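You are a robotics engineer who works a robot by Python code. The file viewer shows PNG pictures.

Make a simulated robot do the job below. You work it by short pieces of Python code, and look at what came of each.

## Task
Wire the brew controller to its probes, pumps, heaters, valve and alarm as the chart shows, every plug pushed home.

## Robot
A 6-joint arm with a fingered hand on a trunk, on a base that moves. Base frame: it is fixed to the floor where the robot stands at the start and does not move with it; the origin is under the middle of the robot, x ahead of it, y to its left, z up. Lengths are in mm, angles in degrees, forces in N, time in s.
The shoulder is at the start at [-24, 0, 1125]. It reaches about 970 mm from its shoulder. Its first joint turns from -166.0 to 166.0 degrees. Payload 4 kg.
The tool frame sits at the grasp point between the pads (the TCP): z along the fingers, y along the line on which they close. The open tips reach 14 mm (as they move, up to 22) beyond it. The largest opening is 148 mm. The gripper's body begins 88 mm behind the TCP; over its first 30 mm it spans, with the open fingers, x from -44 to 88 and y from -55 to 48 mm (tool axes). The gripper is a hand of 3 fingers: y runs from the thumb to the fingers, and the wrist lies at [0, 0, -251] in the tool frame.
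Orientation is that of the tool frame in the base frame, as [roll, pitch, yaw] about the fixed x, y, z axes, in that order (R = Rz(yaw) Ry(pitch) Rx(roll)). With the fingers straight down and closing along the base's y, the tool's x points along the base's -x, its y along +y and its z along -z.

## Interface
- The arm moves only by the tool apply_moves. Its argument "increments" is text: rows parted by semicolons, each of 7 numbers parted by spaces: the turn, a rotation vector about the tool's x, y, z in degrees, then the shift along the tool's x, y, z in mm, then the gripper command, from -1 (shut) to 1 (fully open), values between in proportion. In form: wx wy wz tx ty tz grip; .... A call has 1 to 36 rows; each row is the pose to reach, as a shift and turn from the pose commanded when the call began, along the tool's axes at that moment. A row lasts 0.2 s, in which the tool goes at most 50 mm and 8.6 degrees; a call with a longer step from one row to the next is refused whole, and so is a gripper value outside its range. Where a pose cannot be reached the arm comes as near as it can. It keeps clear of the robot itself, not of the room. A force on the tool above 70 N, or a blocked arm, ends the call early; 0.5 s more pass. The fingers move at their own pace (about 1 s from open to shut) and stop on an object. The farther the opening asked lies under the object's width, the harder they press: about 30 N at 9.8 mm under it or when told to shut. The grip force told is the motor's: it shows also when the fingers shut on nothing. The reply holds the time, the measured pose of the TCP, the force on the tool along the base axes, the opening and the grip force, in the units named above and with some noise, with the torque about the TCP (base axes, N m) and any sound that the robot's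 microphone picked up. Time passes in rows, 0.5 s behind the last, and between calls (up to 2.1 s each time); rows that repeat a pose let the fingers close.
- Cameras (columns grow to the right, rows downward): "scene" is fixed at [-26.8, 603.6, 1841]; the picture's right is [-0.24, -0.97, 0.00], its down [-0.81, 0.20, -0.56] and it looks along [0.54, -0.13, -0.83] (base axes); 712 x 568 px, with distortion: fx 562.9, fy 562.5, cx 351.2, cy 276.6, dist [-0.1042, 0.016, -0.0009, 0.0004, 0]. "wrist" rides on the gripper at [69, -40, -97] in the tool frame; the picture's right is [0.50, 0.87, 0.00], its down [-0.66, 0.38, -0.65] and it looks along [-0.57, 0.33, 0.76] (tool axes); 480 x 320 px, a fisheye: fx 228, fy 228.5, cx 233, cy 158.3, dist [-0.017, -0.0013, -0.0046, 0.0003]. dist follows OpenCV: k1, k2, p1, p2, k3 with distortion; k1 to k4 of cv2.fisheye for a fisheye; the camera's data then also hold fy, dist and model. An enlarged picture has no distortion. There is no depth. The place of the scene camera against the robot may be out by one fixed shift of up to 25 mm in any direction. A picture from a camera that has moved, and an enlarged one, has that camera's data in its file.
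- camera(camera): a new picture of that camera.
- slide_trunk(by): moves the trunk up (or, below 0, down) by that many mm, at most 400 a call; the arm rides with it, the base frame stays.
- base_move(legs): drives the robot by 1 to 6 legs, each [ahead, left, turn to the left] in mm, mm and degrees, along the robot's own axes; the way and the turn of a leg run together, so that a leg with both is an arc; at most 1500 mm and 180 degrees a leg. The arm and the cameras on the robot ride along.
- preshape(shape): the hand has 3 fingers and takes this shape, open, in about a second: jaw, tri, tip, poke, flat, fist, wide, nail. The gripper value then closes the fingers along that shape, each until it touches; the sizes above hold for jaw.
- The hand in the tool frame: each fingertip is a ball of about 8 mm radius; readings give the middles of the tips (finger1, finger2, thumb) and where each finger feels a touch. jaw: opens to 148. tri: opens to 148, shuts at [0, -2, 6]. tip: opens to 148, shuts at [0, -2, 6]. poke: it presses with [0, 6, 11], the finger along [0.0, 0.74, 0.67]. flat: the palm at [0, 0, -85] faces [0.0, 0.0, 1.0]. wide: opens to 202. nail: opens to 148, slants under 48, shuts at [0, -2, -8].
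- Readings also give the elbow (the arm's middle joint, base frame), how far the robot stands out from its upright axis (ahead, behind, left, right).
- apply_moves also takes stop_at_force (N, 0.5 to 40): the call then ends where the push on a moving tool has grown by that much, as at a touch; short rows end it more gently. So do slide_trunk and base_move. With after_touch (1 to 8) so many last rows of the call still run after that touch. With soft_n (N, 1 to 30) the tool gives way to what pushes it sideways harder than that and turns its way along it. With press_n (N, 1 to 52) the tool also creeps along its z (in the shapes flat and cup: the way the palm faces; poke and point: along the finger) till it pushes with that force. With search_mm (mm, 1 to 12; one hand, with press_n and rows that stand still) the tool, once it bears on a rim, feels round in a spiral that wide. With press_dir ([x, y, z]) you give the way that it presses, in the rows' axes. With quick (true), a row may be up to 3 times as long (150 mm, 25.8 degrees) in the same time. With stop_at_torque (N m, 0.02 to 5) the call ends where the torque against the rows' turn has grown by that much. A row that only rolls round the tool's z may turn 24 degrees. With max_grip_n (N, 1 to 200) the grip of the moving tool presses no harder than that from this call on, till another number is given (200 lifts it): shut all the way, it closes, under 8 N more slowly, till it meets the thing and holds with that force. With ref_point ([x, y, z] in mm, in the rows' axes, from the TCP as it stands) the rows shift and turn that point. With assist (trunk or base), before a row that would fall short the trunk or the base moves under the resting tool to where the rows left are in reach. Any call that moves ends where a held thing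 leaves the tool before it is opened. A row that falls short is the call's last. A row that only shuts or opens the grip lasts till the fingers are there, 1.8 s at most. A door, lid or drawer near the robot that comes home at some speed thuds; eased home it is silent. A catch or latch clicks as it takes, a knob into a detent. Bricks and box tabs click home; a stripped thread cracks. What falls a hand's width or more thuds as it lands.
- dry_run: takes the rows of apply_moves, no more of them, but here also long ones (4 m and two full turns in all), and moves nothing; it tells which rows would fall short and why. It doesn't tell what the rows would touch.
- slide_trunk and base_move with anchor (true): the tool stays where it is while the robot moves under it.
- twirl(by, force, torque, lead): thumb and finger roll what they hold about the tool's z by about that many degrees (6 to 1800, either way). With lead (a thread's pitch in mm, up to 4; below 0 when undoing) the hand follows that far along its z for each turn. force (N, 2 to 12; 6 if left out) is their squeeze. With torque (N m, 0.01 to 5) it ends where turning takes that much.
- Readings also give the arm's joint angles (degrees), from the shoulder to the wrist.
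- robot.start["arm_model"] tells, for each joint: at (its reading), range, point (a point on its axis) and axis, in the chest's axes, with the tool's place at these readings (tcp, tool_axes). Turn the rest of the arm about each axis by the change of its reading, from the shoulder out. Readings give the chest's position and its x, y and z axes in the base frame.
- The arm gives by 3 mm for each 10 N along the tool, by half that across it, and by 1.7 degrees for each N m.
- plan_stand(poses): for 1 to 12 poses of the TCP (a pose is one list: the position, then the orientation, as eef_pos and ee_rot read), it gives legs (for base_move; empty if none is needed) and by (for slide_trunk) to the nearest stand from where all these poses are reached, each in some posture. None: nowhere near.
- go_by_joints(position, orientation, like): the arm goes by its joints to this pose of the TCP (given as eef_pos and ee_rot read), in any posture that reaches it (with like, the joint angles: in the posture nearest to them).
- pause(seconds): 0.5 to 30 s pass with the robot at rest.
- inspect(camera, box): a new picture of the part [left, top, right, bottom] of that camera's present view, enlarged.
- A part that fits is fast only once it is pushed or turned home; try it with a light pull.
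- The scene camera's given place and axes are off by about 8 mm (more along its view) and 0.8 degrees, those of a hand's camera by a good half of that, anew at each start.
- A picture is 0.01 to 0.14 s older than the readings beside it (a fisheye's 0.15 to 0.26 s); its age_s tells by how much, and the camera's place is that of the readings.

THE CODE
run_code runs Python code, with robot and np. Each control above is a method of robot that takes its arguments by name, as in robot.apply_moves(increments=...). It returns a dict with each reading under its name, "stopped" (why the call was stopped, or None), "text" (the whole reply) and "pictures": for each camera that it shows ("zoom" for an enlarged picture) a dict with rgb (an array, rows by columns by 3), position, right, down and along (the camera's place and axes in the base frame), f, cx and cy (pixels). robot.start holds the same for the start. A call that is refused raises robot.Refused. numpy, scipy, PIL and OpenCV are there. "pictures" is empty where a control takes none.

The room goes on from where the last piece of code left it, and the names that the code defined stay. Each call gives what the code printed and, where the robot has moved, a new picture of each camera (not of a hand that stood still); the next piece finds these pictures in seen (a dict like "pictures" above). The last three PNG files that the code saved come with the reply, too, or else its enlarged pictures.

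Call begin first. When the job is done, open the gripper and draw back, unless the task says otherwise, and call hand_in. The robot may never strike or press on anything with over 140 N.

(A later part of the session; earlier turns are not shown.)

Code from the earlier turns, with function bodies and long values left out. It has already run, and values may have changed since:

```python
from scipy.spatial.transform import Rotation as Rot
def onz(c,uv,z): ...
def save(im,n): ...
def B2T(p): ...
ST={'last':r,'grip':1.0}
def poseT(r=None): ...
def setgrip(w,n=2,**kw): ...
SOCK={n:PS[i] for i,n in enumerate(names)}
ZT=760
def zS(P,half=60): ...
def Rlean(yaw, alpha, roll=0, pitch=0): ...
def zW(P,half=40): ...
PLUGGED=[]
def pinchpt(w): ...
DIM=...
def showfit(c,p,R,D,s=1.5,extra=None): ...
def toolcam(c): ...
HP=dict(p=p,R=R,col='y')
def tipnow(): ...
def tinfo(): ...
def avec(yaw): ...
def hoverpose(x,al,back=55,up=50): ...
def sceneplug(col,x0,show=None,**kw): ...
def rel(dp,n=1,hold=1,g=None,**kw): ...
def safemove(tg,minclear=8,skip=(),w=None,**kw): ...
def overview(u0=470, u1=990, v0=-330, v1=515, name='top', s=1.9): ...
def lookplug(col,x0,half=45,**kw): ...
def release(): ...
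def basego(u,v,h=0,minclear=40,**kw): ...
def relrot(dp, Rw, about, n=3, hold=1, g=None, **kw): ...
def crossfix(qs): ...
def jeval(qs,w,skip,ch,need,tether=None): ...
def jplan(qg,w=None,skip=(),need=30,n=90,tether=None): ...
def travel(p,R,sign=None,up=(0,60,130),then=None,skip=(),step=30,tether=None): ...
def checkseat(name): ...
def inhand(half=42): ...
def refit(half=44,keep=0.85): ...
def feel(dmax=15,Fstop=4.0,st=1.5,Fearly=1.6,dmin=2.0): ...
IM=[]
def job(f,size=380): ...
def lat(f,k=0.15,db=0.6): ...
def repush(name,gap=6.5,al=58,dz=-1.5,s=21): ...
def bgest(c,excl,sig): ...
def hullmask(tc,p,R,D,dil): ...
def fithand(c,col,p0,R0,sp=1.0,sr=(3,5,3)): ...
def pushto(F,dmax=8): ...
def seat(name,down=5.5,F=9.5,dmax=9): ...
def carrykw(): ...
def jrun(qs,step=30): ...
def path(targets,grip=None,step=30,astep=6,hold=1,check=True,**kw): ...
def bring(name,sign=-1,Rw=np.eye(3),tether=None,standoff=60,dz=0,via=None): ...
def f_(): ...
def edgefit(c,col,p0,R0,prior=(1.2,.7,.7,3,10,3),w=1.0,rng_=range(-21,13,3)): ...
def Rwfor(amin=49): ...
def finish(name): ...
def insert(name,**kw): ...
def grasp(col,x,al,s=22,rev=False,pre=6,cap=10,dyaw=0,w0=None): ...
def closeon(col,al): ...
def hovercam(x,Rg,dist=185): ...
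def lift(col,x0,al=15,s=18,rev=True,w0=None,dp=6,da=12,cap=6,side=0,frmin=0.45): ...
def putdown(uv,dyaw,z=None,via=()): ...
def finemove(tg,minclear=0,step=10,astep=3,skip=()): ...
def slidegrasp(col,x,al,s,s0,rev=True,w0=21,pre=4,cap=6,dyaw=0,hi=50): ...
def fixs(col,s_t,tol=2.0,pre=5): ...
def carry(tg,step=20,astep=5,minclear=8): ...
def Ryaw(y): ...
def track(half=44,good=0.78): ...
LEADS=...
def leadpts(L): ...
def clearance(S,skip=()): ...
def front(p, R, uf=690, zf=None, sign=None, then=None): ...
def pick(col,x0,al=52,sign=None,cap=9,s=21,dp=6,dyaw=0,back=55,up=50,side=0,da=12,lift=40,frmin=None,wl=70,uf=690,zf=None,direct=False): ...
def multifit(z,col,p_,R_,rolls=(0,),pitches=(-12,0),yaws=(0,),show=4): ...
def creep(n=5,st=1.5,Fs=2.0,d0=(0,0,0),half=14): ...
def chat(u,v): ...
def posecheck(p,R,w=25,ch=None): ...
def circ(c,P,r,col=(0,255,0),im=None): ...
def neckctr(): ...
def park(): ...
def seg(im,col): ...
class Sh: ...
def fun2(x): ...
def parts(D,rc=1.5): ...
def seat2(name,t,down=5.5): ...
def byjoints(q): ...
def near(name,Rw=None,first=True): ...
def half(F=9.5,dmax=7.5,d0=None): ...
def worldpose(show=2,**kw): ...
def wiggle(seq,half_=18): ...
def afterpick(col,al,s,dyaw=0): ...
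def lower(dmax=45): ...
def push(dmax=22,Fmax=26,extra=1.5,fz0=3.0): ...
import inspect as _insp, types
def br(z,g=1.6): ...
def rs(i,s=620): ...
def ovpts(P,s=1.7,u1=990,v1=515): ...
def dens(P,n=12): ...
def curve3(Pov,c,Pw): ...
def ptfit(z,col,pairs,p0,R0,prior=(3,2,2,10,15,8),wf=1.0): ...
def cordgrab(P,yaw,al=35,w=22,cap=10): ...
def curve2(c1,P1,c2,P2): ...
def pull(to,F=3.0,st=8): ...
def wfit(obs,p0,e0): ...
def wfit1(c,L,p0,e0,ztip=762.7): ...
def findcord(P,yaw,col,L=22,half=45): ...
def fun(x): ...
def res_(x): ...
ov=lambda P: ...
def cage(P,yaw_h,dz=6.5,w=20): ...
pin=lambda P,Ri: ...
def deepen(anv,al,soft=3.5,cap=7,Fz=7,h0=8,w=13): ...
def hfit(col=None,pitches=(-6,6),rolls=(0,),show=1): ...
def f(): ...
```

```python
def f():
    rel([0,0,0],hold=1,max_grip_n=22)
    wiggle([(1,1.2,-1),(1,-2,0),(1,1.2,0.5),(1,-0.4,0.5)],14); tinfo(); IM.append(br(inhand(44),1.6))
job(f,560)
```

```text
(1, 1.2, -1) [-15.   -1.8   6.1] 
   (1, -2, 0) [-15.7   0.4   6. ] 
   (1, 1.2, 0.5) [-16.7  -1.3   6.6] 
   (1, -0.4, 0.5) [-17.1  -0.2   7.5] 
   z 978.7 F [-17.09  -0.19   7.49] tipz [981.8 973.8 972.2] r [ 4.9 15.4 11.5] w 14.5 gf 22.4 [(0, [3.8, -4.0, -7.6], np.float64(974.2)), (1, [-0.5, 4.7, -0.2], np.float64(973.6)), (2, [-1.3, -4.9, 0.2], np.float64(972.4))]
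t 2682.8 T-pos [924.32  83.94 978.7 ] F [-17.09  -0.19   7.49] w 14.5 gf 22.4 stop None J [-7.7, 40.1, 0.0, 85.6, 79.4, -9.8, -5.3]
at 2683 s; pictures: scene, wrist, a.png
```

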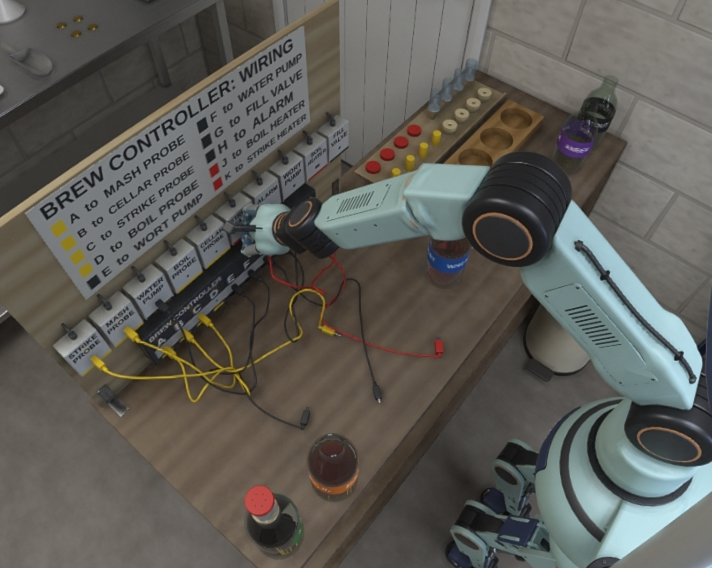

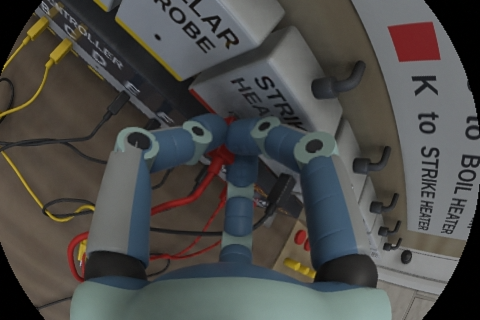

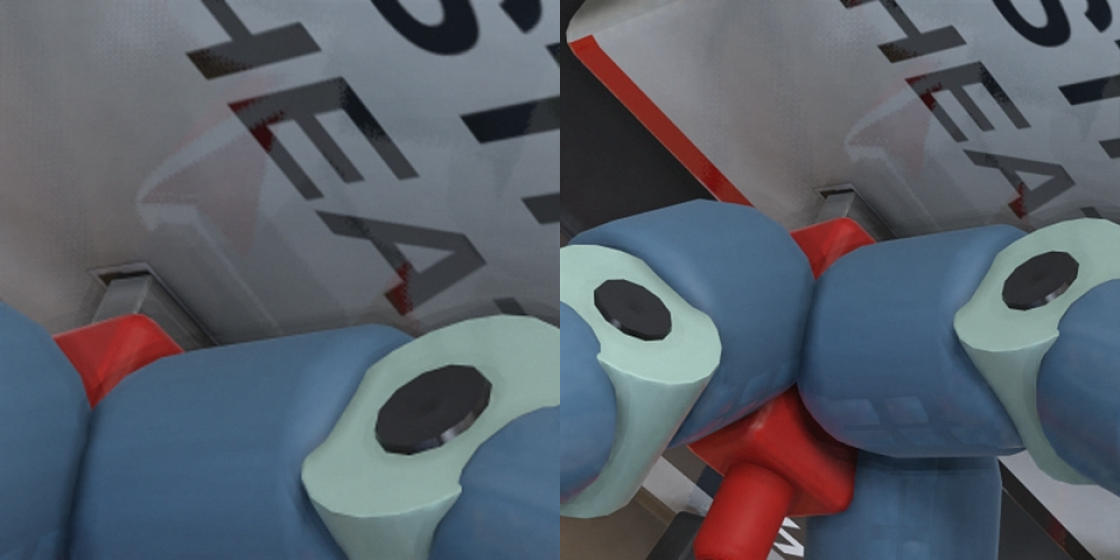

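```python
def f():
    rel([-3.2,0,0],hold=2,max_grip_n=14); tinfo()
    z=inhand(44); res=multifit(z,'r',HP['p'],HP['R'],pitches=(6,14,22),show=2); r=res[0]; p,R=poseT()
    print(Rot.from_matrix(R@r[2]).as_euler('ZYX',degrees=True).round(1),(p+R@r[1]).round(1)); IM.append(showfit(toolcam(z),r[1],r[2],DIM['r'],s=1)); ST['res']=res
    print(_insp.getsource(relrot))
job(f,600)
```

```text
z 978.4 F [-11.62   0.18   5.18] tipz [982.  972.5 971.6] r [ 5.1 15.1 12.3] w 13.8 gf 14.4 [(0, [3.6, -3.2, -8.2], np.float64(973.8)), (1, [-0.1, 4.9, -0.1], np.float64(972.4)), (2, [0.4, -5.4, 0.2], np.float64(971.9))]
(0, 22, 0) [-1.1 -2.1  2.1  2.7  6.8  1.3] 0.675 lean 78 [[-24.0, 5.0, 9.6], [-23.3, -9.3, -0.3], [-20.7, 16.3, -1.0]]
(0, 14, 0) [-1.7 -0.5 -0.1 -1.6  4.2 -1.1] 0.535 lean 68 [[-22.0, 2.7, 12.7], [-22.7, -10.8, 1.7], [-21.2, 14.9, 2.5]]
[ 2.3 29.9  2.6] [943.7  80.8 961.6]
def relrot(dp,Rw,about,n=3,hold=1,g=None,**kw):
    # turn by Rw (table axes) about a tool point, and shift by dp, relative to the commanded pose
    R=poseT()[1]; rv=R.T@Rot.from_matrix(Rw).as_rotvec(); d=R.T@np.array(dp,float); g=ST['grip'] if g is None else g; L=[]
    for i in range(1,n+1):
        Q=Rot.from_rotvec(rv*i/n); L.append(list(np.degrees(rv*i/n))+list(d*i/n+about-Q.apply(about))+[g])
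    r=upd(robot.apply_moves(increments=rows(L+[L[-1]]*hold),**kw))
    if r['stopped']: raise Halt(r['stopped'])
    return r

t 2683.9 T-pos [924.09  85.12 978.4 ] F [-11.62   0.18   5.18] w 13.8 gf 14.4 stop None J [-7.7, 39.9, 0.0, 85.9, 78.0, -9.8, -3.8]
at 2684 s; pictures: scene, wrist, a.png
```

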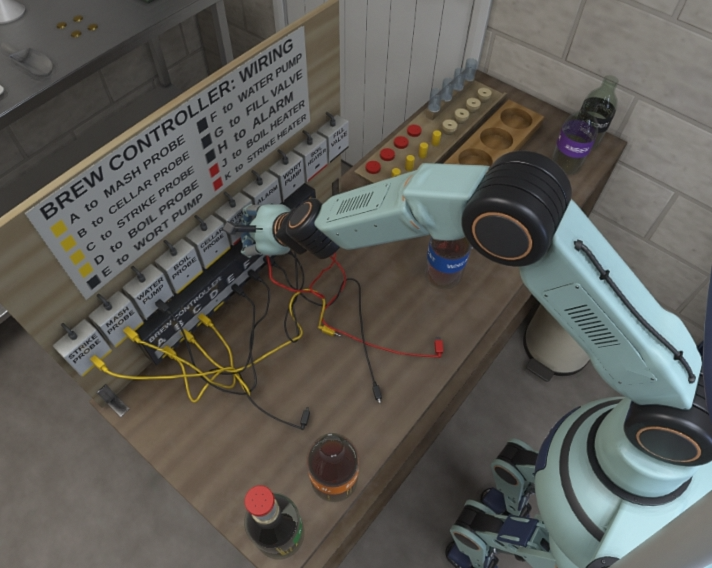

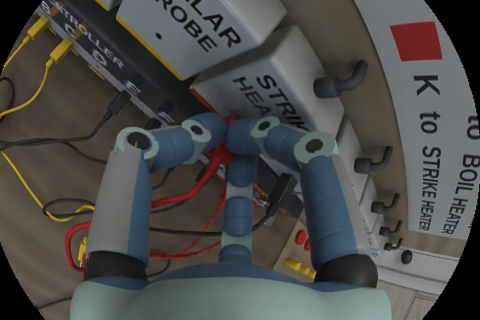

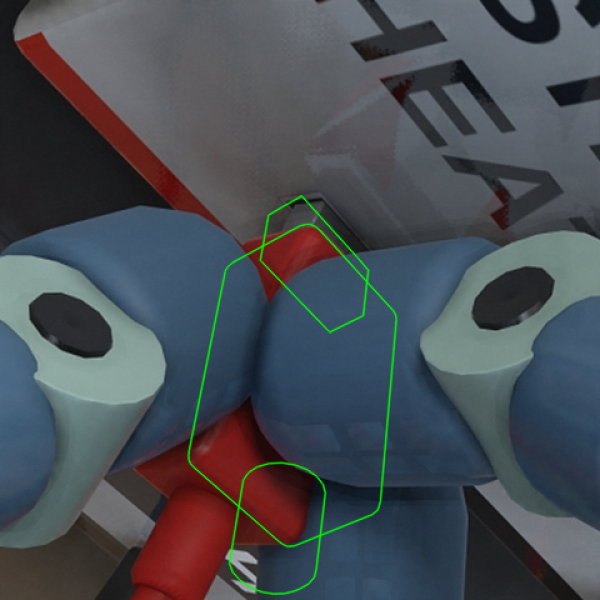

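```python
z=inhand(44); k=480/600; w,h=7.5,5.5
pairs=[((-.5,w,h),(312,230)),((-.5,w,-h),(246,244)),((-27.5,w,h),(203,465)),((-27.5,-w,h),(293,535)),((-27.5,w,-h),(141,467)),((-37.6,0,0),(163,590))]
p_,R_=ptfit(z,'r',[(P,np.array(uv)*k) for P,uv in pairs],HP['p'],HP['R'],prior=(5,4,5,20,20,10))
p,R=poseT(); print(Rot.from_matrix(R@R_).as_euler('ZYX',degrees=True),p+R@p_); save(showfit(toolcam(z),p_,R_,DIM['r'],s=1.3),'a')
```

```text
ptfit [-4.5  0.5  0.2  1.1  5.8  0.4] [ 0.9 -1.3 -0.5 -0.5 -1.3 -1.8  2.1  2.3 -3.2 -1.1  1.   1.3 -0.9  0.1  0.   0.1  0.3  0.   2. ] lean 56 [[-16.9, 2.1, 12.9], [-20.2, -11.8, 3.1], [-18.0, 13.8, 2.3]]
[1.46 6.98 0.34] [942.98  82.98 967.11]
at 2684 s; pictures: a.png
```

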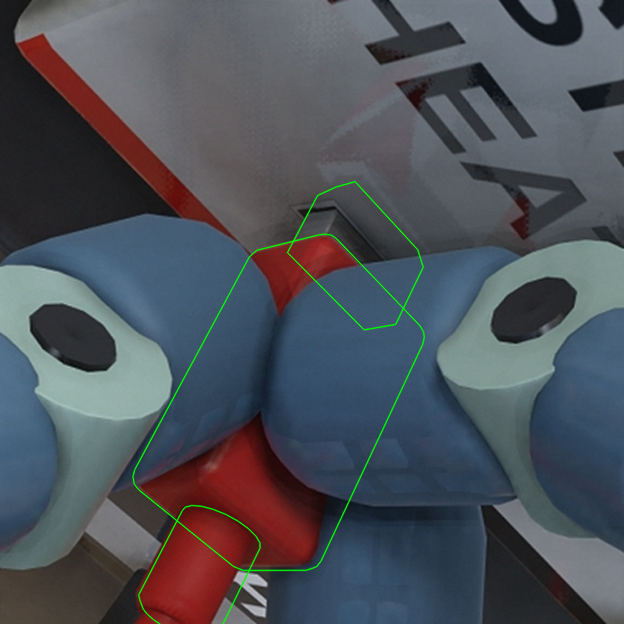

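```python
def f():
    p,R=poseT(); ab=R.T@(np.array([950,82.8,965.5])-p)
    r=relrot([-1,0,1.0],Rot.from_euler('y',-9,degrees=True).as_matrix(),ab,n=5,hold=3); tinfo(); IM.append(br(zW([947,83,965],14),1.8))
    ok=False
    for i in range(4):
        r=rel([1.5,0,0.2],hold=3,max_grip_n=20); f_=B2T(r['mean force']); print(f_.round(1),r.get('heard',''))
        if 'snap' in str(r.get('heard','')): ok=True; break
        if f_[0]<-17: break
    ST['ok']=ok; tinfo(); IM.append(br(zW([947,83,965],14),1.8)); IM.append(br(inhand(44),1.6))
job(f,560)
```

```text
z 975.0 F [-7.77  0.25  3.36] tipz [978.3 969.2 968.4] r [ 4.7 15.1 12.3] w 13.5 gf 14.0 [(0, [5.1, -4.8, -7.8], np.float64(970.5)), (1, [1.8, 5.1, 0.5], np.float64(969.7)), (2, [0.2, -4.8, 0.1], np.float64(968.5))]
[-7.6  0.4  4.4] 
[-8.   0.   4.4] 
[-8.1  0.5  5.5] snap
   z 973.5 F [-8.15  0.5   5.52] tipz [977.2 968.9 967.8] r [ 5.1 15.1 11.4] w 14.0 gf 20.2 [(0, [4.7, -5.6, -6.9], np.float64(970.4)), (1, [-1.3, 5.7, -0.6], np.float64(968.4)), (2, [0.3, -5.2, 0.1], np.float64(967.8))]
t 2688.4 T-pos [925.73  86.13 973.5 ] F [-8.15  0.5   5.52] w 14.0 gf 20.2 stop None J [-8.0, 40.9, 0.0, 91.5, 31.0, -20.4, 43.5]
at 2688 s; pictures: scene, wrist, a.png
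```

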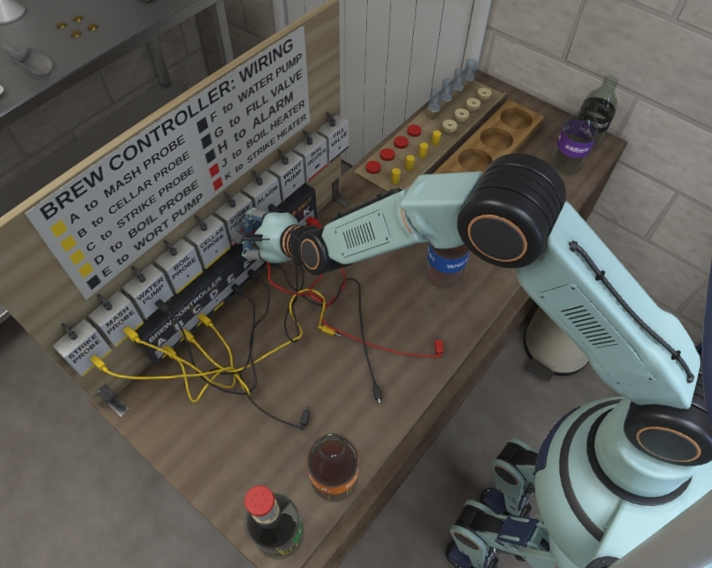

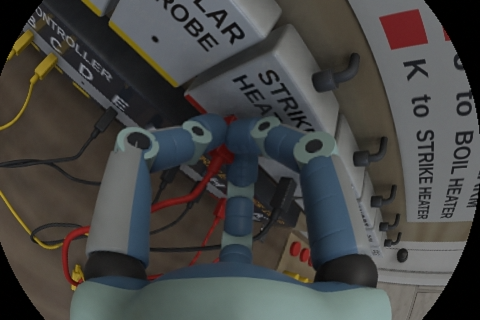

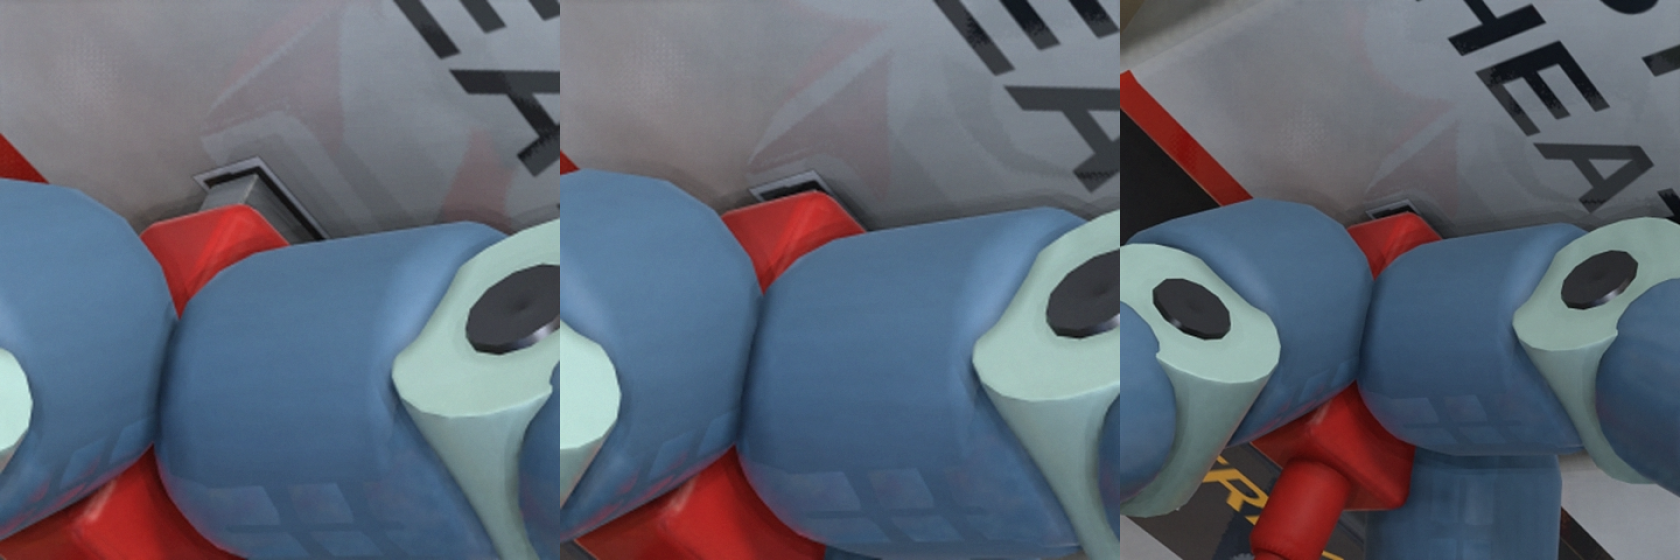

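```python
def f():
    for i in range(5):
        r=rel([1.5,0,0.4],hold=3); f_=B2T(r['mean force']); print(f_.round(1),poseT()[0].round(1),r.get('heard',''))
        if f_[0]<-14.5: break
    tinfo(); IM.append(br(zW([947,83,965],14),1.8))
    release(); PLUGGED.append('STRIKE HEATER'); IM.append(checkseat('STRIKE HEATER')); IM.append(br(zS(SOCK['STRIKE HEATER']-[10,0,0],14),1.5))
job(f,560)
```

```text
[-8.9 -0.   4.6] [928.   87.3 973.9] 
[-11.7   1.    4.4] [928.4  87.4 974.3] 
[-13.9   0.2   4.3] [927.7  86.6 975.4] 
[-18.1   0.7   4.8] [928.3  86.6 975.7] 
   z 975.7 F [-18.06   0.72   4.76] tipz [979.1 971.1 969.9] r [ 4.  15.1 11.4] w 14.3 gf 19.6 [(0, [5.4, -4.4, -7.1], np.float64(972.0)), (1, [-0.6, 5.0, -0.5], np.float64(970.6)), (2, [-0.3, -4.6, -0.3], np.float64(969.7))]
t 2697.3 T-pos [ 873.98   87.25 1018.6 ] F [ 0.13 -0.03  0.11] w 28.3 gf 0.0 stop None J [-9.0, 30.2, 0.0, 103.8, 31.3, -22.0, 44.0]
at 2697 s; pictures: scene, wrist, a.png
```

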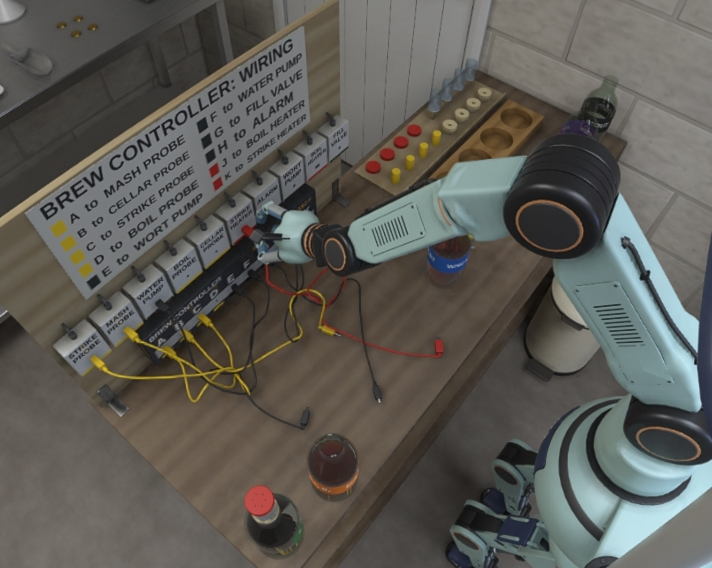

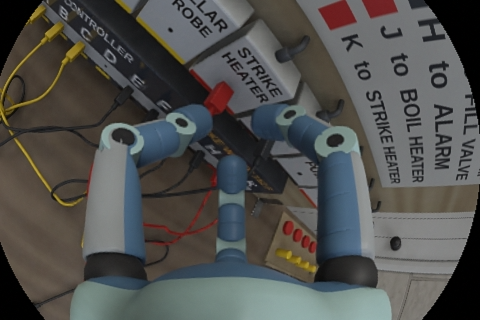

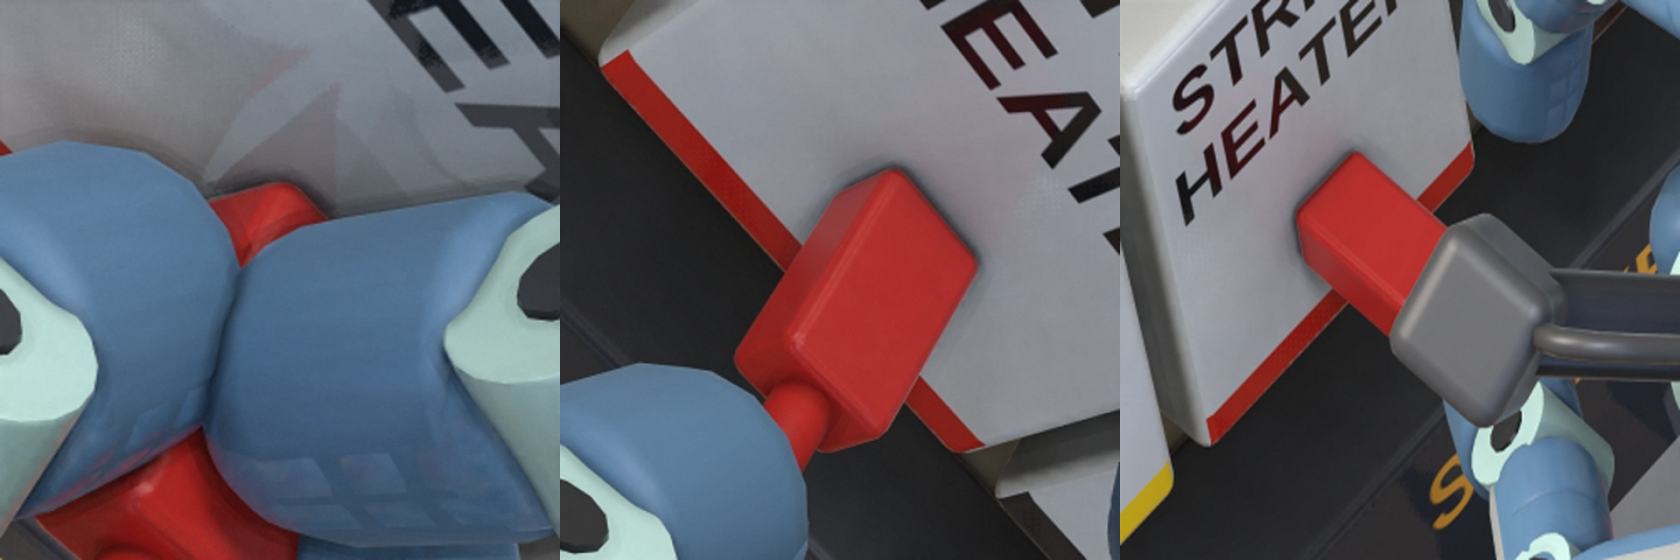

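```python
LEADS['sheat']=[(909,84,966),(870,84,945),(835,80,890),(800,65,830)]
def f():
    p,R=poseT(); safemove([(np.array([790,80,1060.]),R)],step=25,minclear=0); park()
job(f)
overview(470,990,-400,400,'top',1.8)
```

```text
t 2704.0 T-pos [ 640.2  -411.62 1170.2 ] F [-0.46 -0.78 -0.4 ] w 28.3 gf 0.1 stop None J [53.5, 11.3, 0.0, 112.6, -71.5, -28.8, 121.0]
at 2704 s; pictures: scene, wrist, top.png
```

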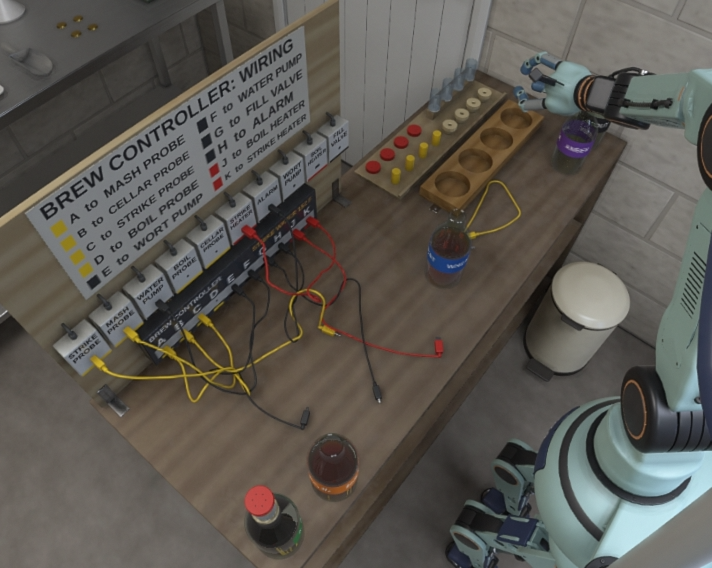

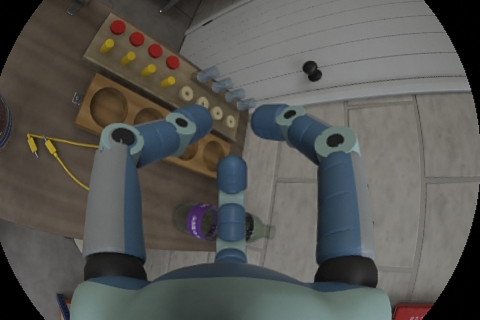

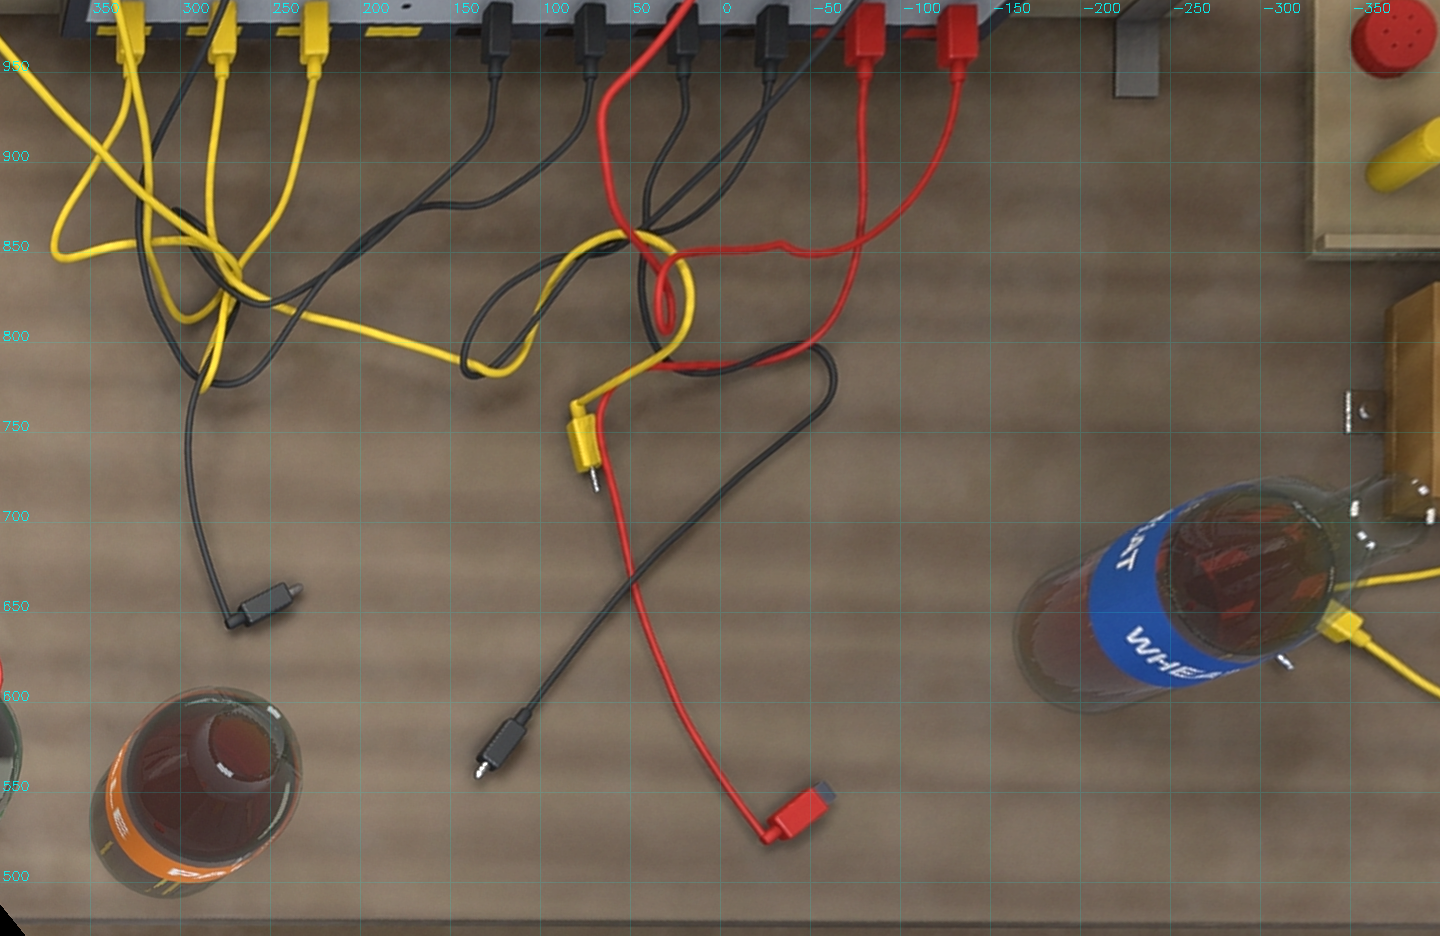

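```python
x=sceneplug('k',[564,132,143],show='a'); ST['x']=x
for bu,bv in ((190,16),(150,-40),(190,-100)):
    ch=chat(bu,bv); print('base',bu,bv)
    for al in (35,54):
        Rg=Rlean(x[2],al); print('  pick',al,posecheck(np.r_[x[:2]-avec(x[2])[:2]*22,ZT+9.3]-Rg@pinchpt(24),Rg,ch=ch))
    Rg=Rlean(22,55); print('  anv',posecheck(np.r_[615,29,ZT+9.3]-Rg@pinchpt(14),Rg,ch=ch))
    Rg=Rlean(0,52); print('  ins',posecheck(SOCK['FILL VALVE']-[25,0,0]-Rg@pinchpt(14),Rg,ch=ch))
```

```text
scene fit [564.93 130.45 142.28] 1.21 0.58 120
base 190 16
  pick 35 [([-1, 53, 0, 94, -154, -57, 80], {}), ([-1, 52, 0, 94, 26, 57, -100], {})]
  pick 54 [([3, 65, 0, 77, -151, -81, 78], {}), ([3, 64, 0, 77, 29, 81, -102], {})]
  anv [([13, 56, 0, 137, -30, -73, 50], {}), ([13, 56, 0, 137, 150, 73, -130], {})]
  ins [([23, 45, 0, 79, -86, -19, 134], {'board': 40, 'mods': 2, 'modcab': 20}), ([23, 45, 0, 79, 94, 19, -46], {'board': 40, 'mods': 2, 'modcab': 20})]
base 150 -40
  pick 35 [([-7, 57, 0, 83, -154, -62, 86], {}), ([-7, 57, 0, 83, 26, 62, -94], {})]
  pick 54 [([-3, 69, 0, 64, -148, -86, 84], {}), ([-3, 69, 0, 64, 32, 86, -96], {})]
  anv [([2, 55, 0, 132, -21, -68, 54], {}), ([2, 55, 0, 132, 159, 68, -126], {})]
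  ins [([16, 47, 0, 73, -94, -14, 146], {'board': 40, 'mods': 2, 'modcab': 20}), ([16, 47, 0, 73, 86, 14, -34], {'board': 40, 'mods': 2, 'modcab': 20})]
base 190 -100
  pick 35 [([-13, 54, 0, 90, -149, -56, 88], {}), ([-13, 54, 0, 90, 31, 56, -92], {})]
  pick 54 [([-8, 65, 0, 75, -144, -78, 84], {}), ([-8, 65, 0, 75, 36, 78, -96], {})]
  anv [([-10, 56, 0, 137, -9, -75, 55], {})]
  ins [([12, 40, 0, 88, -54, -12, 108], {'board': 40, 'mods': 2, 'modcab': 20}), ([12, 40, 0, 88, 126, 12, -73], {'board': 40, 'mods': 2, 'modcab': 20})]
at 2704 s; pictures: a.png
```

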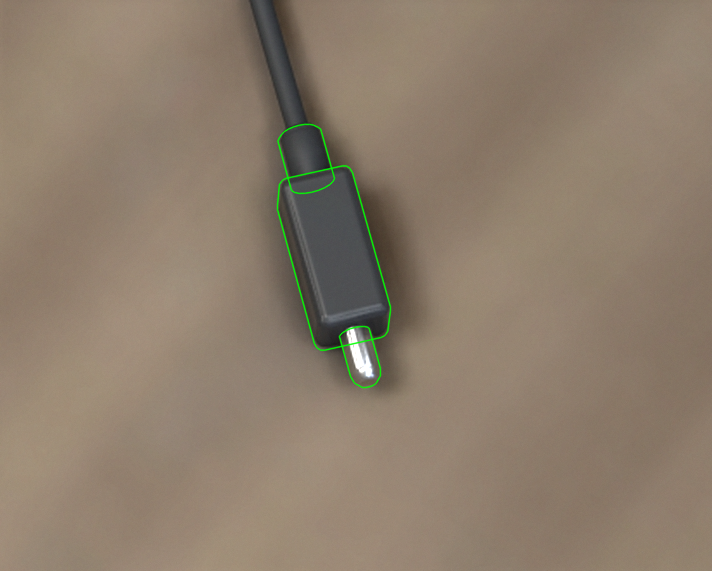

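```python
def f():
    basego(150,0)
    setgrip(70); ph,pg,Rg=hoverpose(np.array([612,26,25.]),55,45,55)
    travel(ph,Rg,sign=-1,then=[(pg,Rg)]); ST['anv']=findcord([590,17],24,'r')
    x=ST['x']; ph,pg,Rg=hoverpose(x,52,45,60)
    safemove([(np.array([590,60,860.]),Rlean(85,52)),(ph,Rg)],step=20,astep=7)
    x,fr,im=lookplug('k',x); ST['x']=x; IM.append(im)
job(f,600)
```

```text
base [149.61  -2.7    0.4 ] None
HALT no way found; sols [array([ 19.,  46.,   0., 144., -39., -69.,  50.]), array([  19.,   46.,    0.,  144.,  141.,   69., -130.])]
t 2706.2 T-pos [ 597.76 -428.99 1171.  ] F [-0.13  0.25 -0.1 ] w 69.8 gf 0.0 stop None J [53.5, 11.3, 0.0, 112.6, -71.4, -28.8, 120.9]
at 2706 s; pictures: scene, wrist
```

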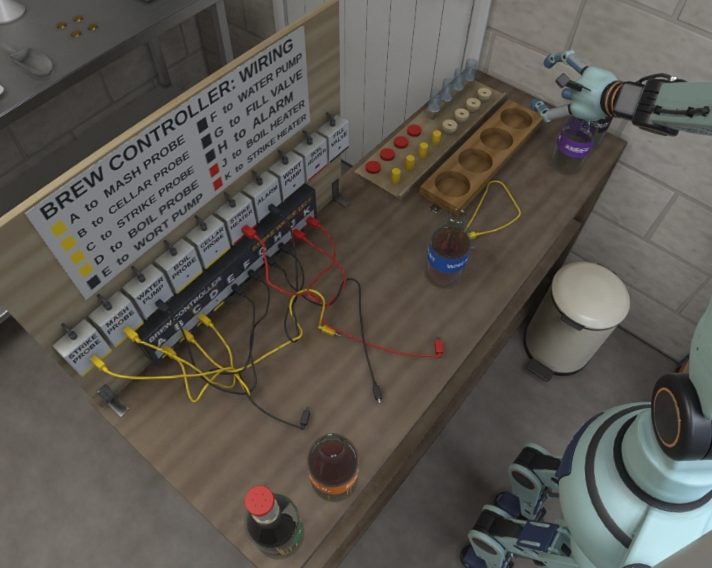

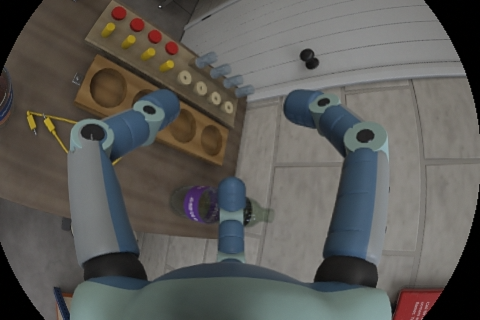

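```python
def f():
    Rg=Rlean(25,55); print(posecheck(np.r_[595,19,ZT+25]-Rg@pinchpt(14),Rg))
    travel(np.array([590,5,840.]),Rlean(50,45),sign=-1); ST['anv']=findcord([598,21],24,'r')
    x=ST['x']; ph,pg,Rg=hoverpose(x,52,45,60)
    safemove([(np.array([590,60,860.]),Rlean(95,52)),(ph,Rg)],step=20,astep=7)
    x,fr,im=lookplug('k',x); ST['x']=x; IM.append(im)
job(f,600)
```

```text
[([13, 52, 0, 135, -33, -68, 52], {}), ([13, 52, 0, 135, 147, 68, -128], {})]
cord [597.7  21.6 762. ] 23.3 n 31 width 4.2 res 0.27
wrist fit [564.63 133.25 141.57] 0.73 0.84 115
t 2717.6 T-pos [619.4   91.91 838.  ] F [-0.06 -0.04  0.04] w 69.8 gf 0.1 stop None J [2.8, 66.3, 0.0, 57.7, -152.5, -94.5, 85.6]
at 2718 s; pictures: scene, wrist, a.png
```

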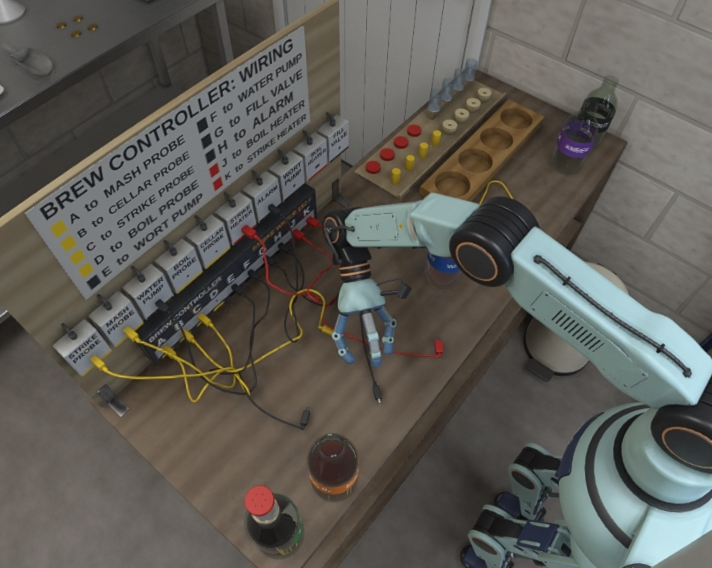

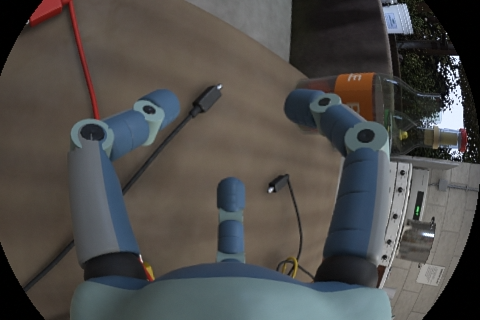

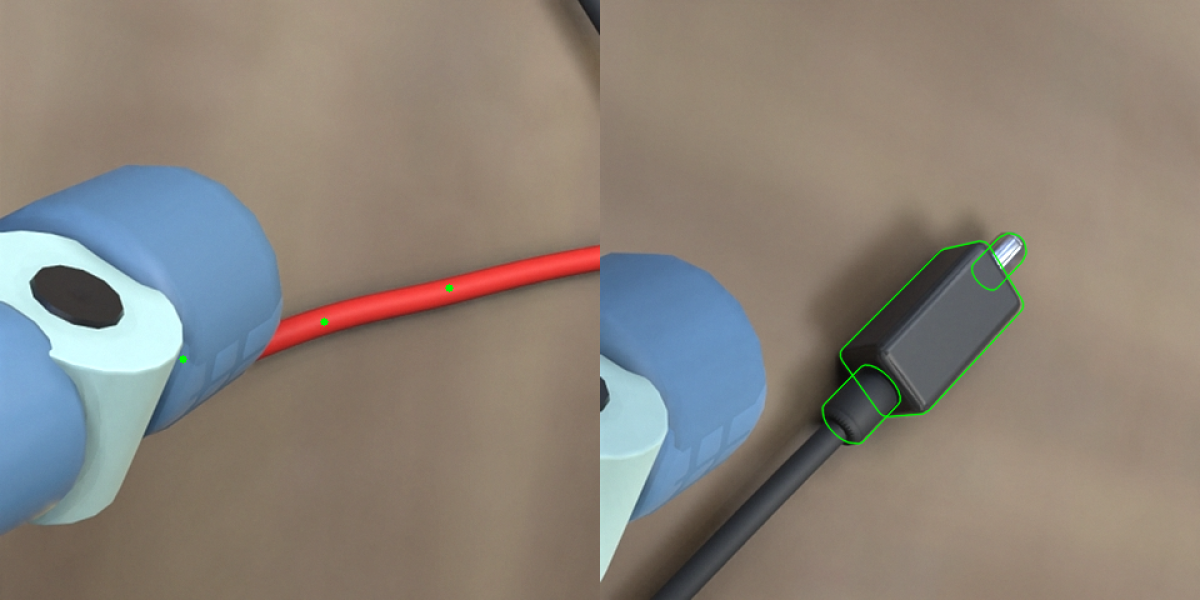

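```python
def f():
    x=ST['x']; grasp('k',x,52,s=24,cap=6)
    rel([0,0,12],n=3,hold=1,max_grip_n=10); tinfo()
    carry([pin([580,100,800],Rlean(x[2],52)),pin([575,55,805],Rlean(80,53)),pin([575,-5,805],Rlean(25,53))],step=16,astep=7)
    IM.append(br(inhand(120),1.3)); tinfo()
    ST['anv']=findcord([615,29],22,'r',L=18)
job(f,600)
```

```text
z 778.8 F [-1.96 -2.    9.26] tipz [792.1 767.1 768.4] r [21.  19.7 18.8] w 24.6 gf 0.0 [(1, [3.0, 1.6, -9.0], np.float64(758.1)), (2, [-2.8, 3.5, -9.8], np.float64(758.6))]
   z 776.2 F [ 0.39 -0.72  4.69] tipz [780.7 768.4 768.5] r [ 6.8 15.2 12.8] w 15.0 gf 5.6 [(1, [-4.5, -4.5, -0.1], np.float64(768.4)), (2, [0.9, 4.7, -3.4], np.float64(765.1))]
   z 788.6 F [ 0.48 -0.36 -0.2 ] tipz [791.9 781.  780. ] r [ 5.8 13.2 14.3] w 14.6 gf 4.6 [(1, [-2.4, -3.8, -0.1], np.float64(780.8)), (2, [3.2, 3.8, 0.1], np.float64(780.1))]
q [ 18.  48.   0. 138. -38. -65.  52.] err 0.2 jump 9 marg 9 clear {'wheat': 10, 'table': 22}
cable force [ 0.24 -0.15 -0.26] 13.6
   z 814.1 F [ 0.24 -0.15 -0.26] tipz [818.2 805.8 804.8] r [ 7.6 14.2 14.7] w 13.6 gf 4.7 [(1, [-2.6, 5.5, -0.5], np.float64(805.3)), (2, [3.4, -4.9, 0.3], np.float64(805.2))]
HALT cord not found
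t 2742.2 T-pos [574.37  -3.97 814.1 ] F [0.34 0.12 0.06] w 13.5 gf 4.3 stop None J [17.1, 47.8, 0.0, 138.5, -37.6, -65.0, 51.8]
at 2743 s; pictures: scene, wrist, a.png
```

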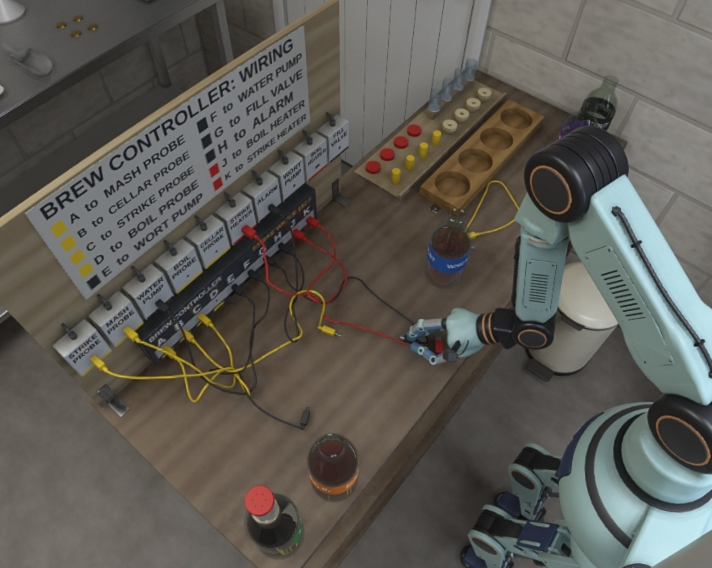

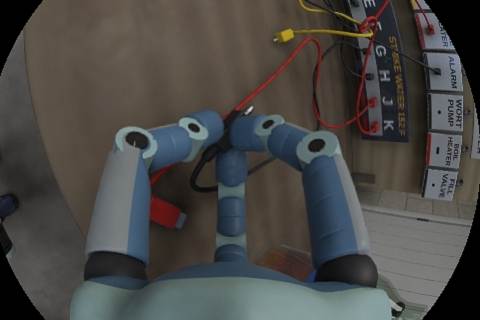

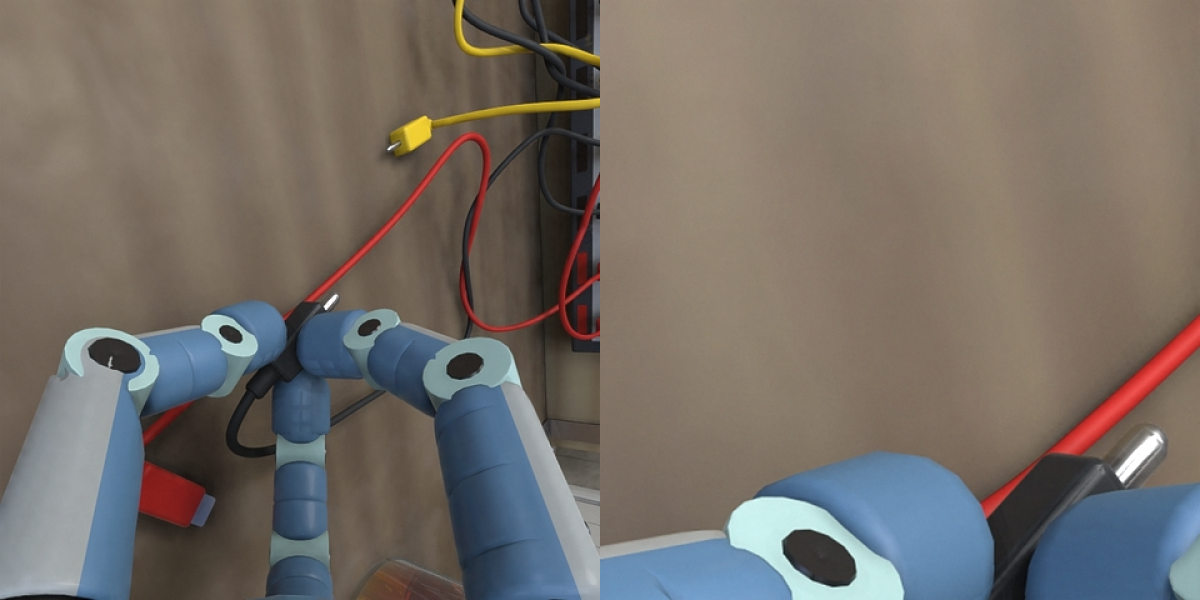

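```python
z=inhand(120); print(onz(z,np.array([330,280.])*0.8,762),onz(z,np.array([380,235.])*0.8,762),onz(z,np.array([420,190.])*0.8,762),onz(z,np.array([165,420.])*0.8,762))
def f():
    P=onz(z,np.array([362,251.])*0.8,762); ST['anv']=findcord(P[:2],23,'r',L=20)
job(f,600)
```

```text
[656.85  11.32 762.  ] [706.9   26.55 762.  ] [757.88  46.96 762.  ] [549.29 -18.65 762.  ]
cord [687.7  20.5 762. ] 18.3 n 41 width 5.0 res 0.06
t 2743.2 T-pos [574.37  -3.97 814.1 ] F [ 0.24  0.05 -0.1 ] w 13.5 gf 4.4 stop None J [17.1, 47.8, 0.0, 138.5, -37.6, -64.9, 51.8]
at 2743 s; pictures: scene, wrist, a.png
```

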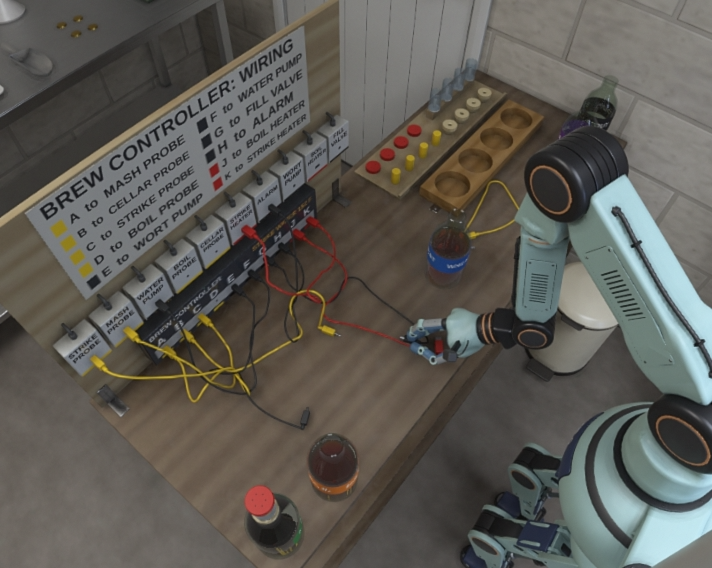

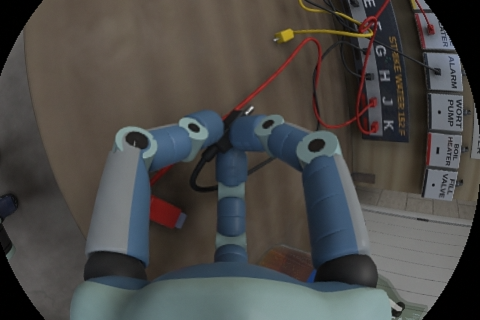

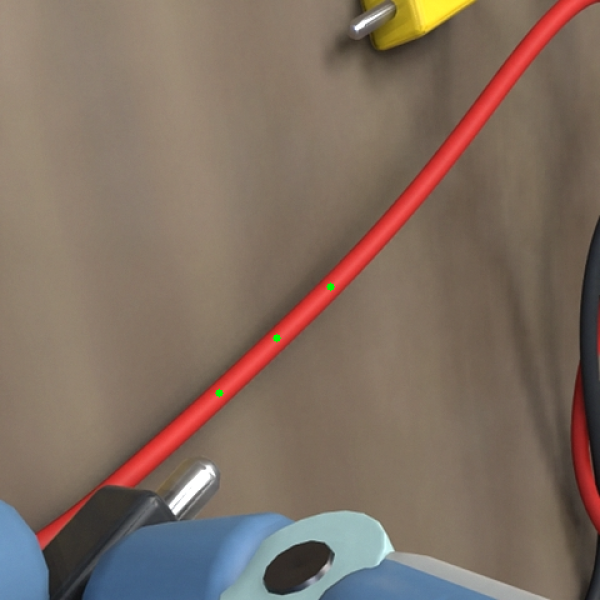

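```python
def nominal(col,al,s,zr=1.0):
    Rl=Rlean(0,al); W=DIM[col]['W']; p0=pinchpt(12+(W-13)/0.866)+Rl.T@np.array([s,-0.3,-zr]); HP.update(col=col,p0=p0,R0=Rl.T,p=p0,R=Rl.T,fr=0.8)
def f():
    deepen(np.array([652,10.6,16.3]),56,h0=10,w=13,cap=8.5,Fz=8); nominal('k',54,22); hfit(rolls=(-6,6))
job(f,500)
```

```text
z 782.2 F [-0.06 -0.34  0.35] tipz [788.6 772.9 772.9] r [10.5 15.  13.4] w 14.7 gf 3.0 [(1, [-2.3, 6.3, 0.5], np.float64(773.3)), (2, [0.9, -4.7, -0.3], np.float64(772.7))]
   z 776.5 F [-0.4   2.83 10.46] tipz [782.3 769.9 768.1] r [ 9.8 14.9 12.3] w 13.7 gf 3.3 [(1, [-1.9, 5.4, 0.6], np.float64(770.5)), (2, [4.3, -2.2, -5.7], np.float64(762.3))]
   z 795.3 F [ 0.04  0.26 -0.17] tipz [797.8 789.6 786.5] r [ 4.2 14.4 13.8] w 11.3 gf 5.8 [(0, [5.0, -2.5, -6.8], np.float64(791.0)), (1, [-1.6, 6.6, -1.3], np.float64(788.3)), (2, [2.9, -5.3, 1.3], np.float64(787.8))]
(-6, 6, 0) [ 1.6  0.4 -0.4 -2.6 -4.9  2. ] 0.606 lean 55 [[-20.6, -1.4, 13.0], [-23.9, -14.0, 2.8], [-24.3, 11.7, 3.7]]
(6, -6, 0) [ 0.8  0.4  0.  -2.4  6.7  3. ] 0.595 lean 54 [[-19.4, 0.7, 12.3], [-23.0, -13.6, 5.0], [-23.1, 11.8, 0.6]]
  world yaw,pitch(+down),roll [18.6 -0.6 -8.9]
t 2754.3 T-pos [651.87  10.14 795.3 ] F [ 0.04  0.26 -0.17] w 11.3 gf 5.8 stop None J [7.9, 52.1, 0.0, 128.2, -22.2, -63.7, 57.4]
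at 2754 s; pictures: scene, wrist, a.png
```

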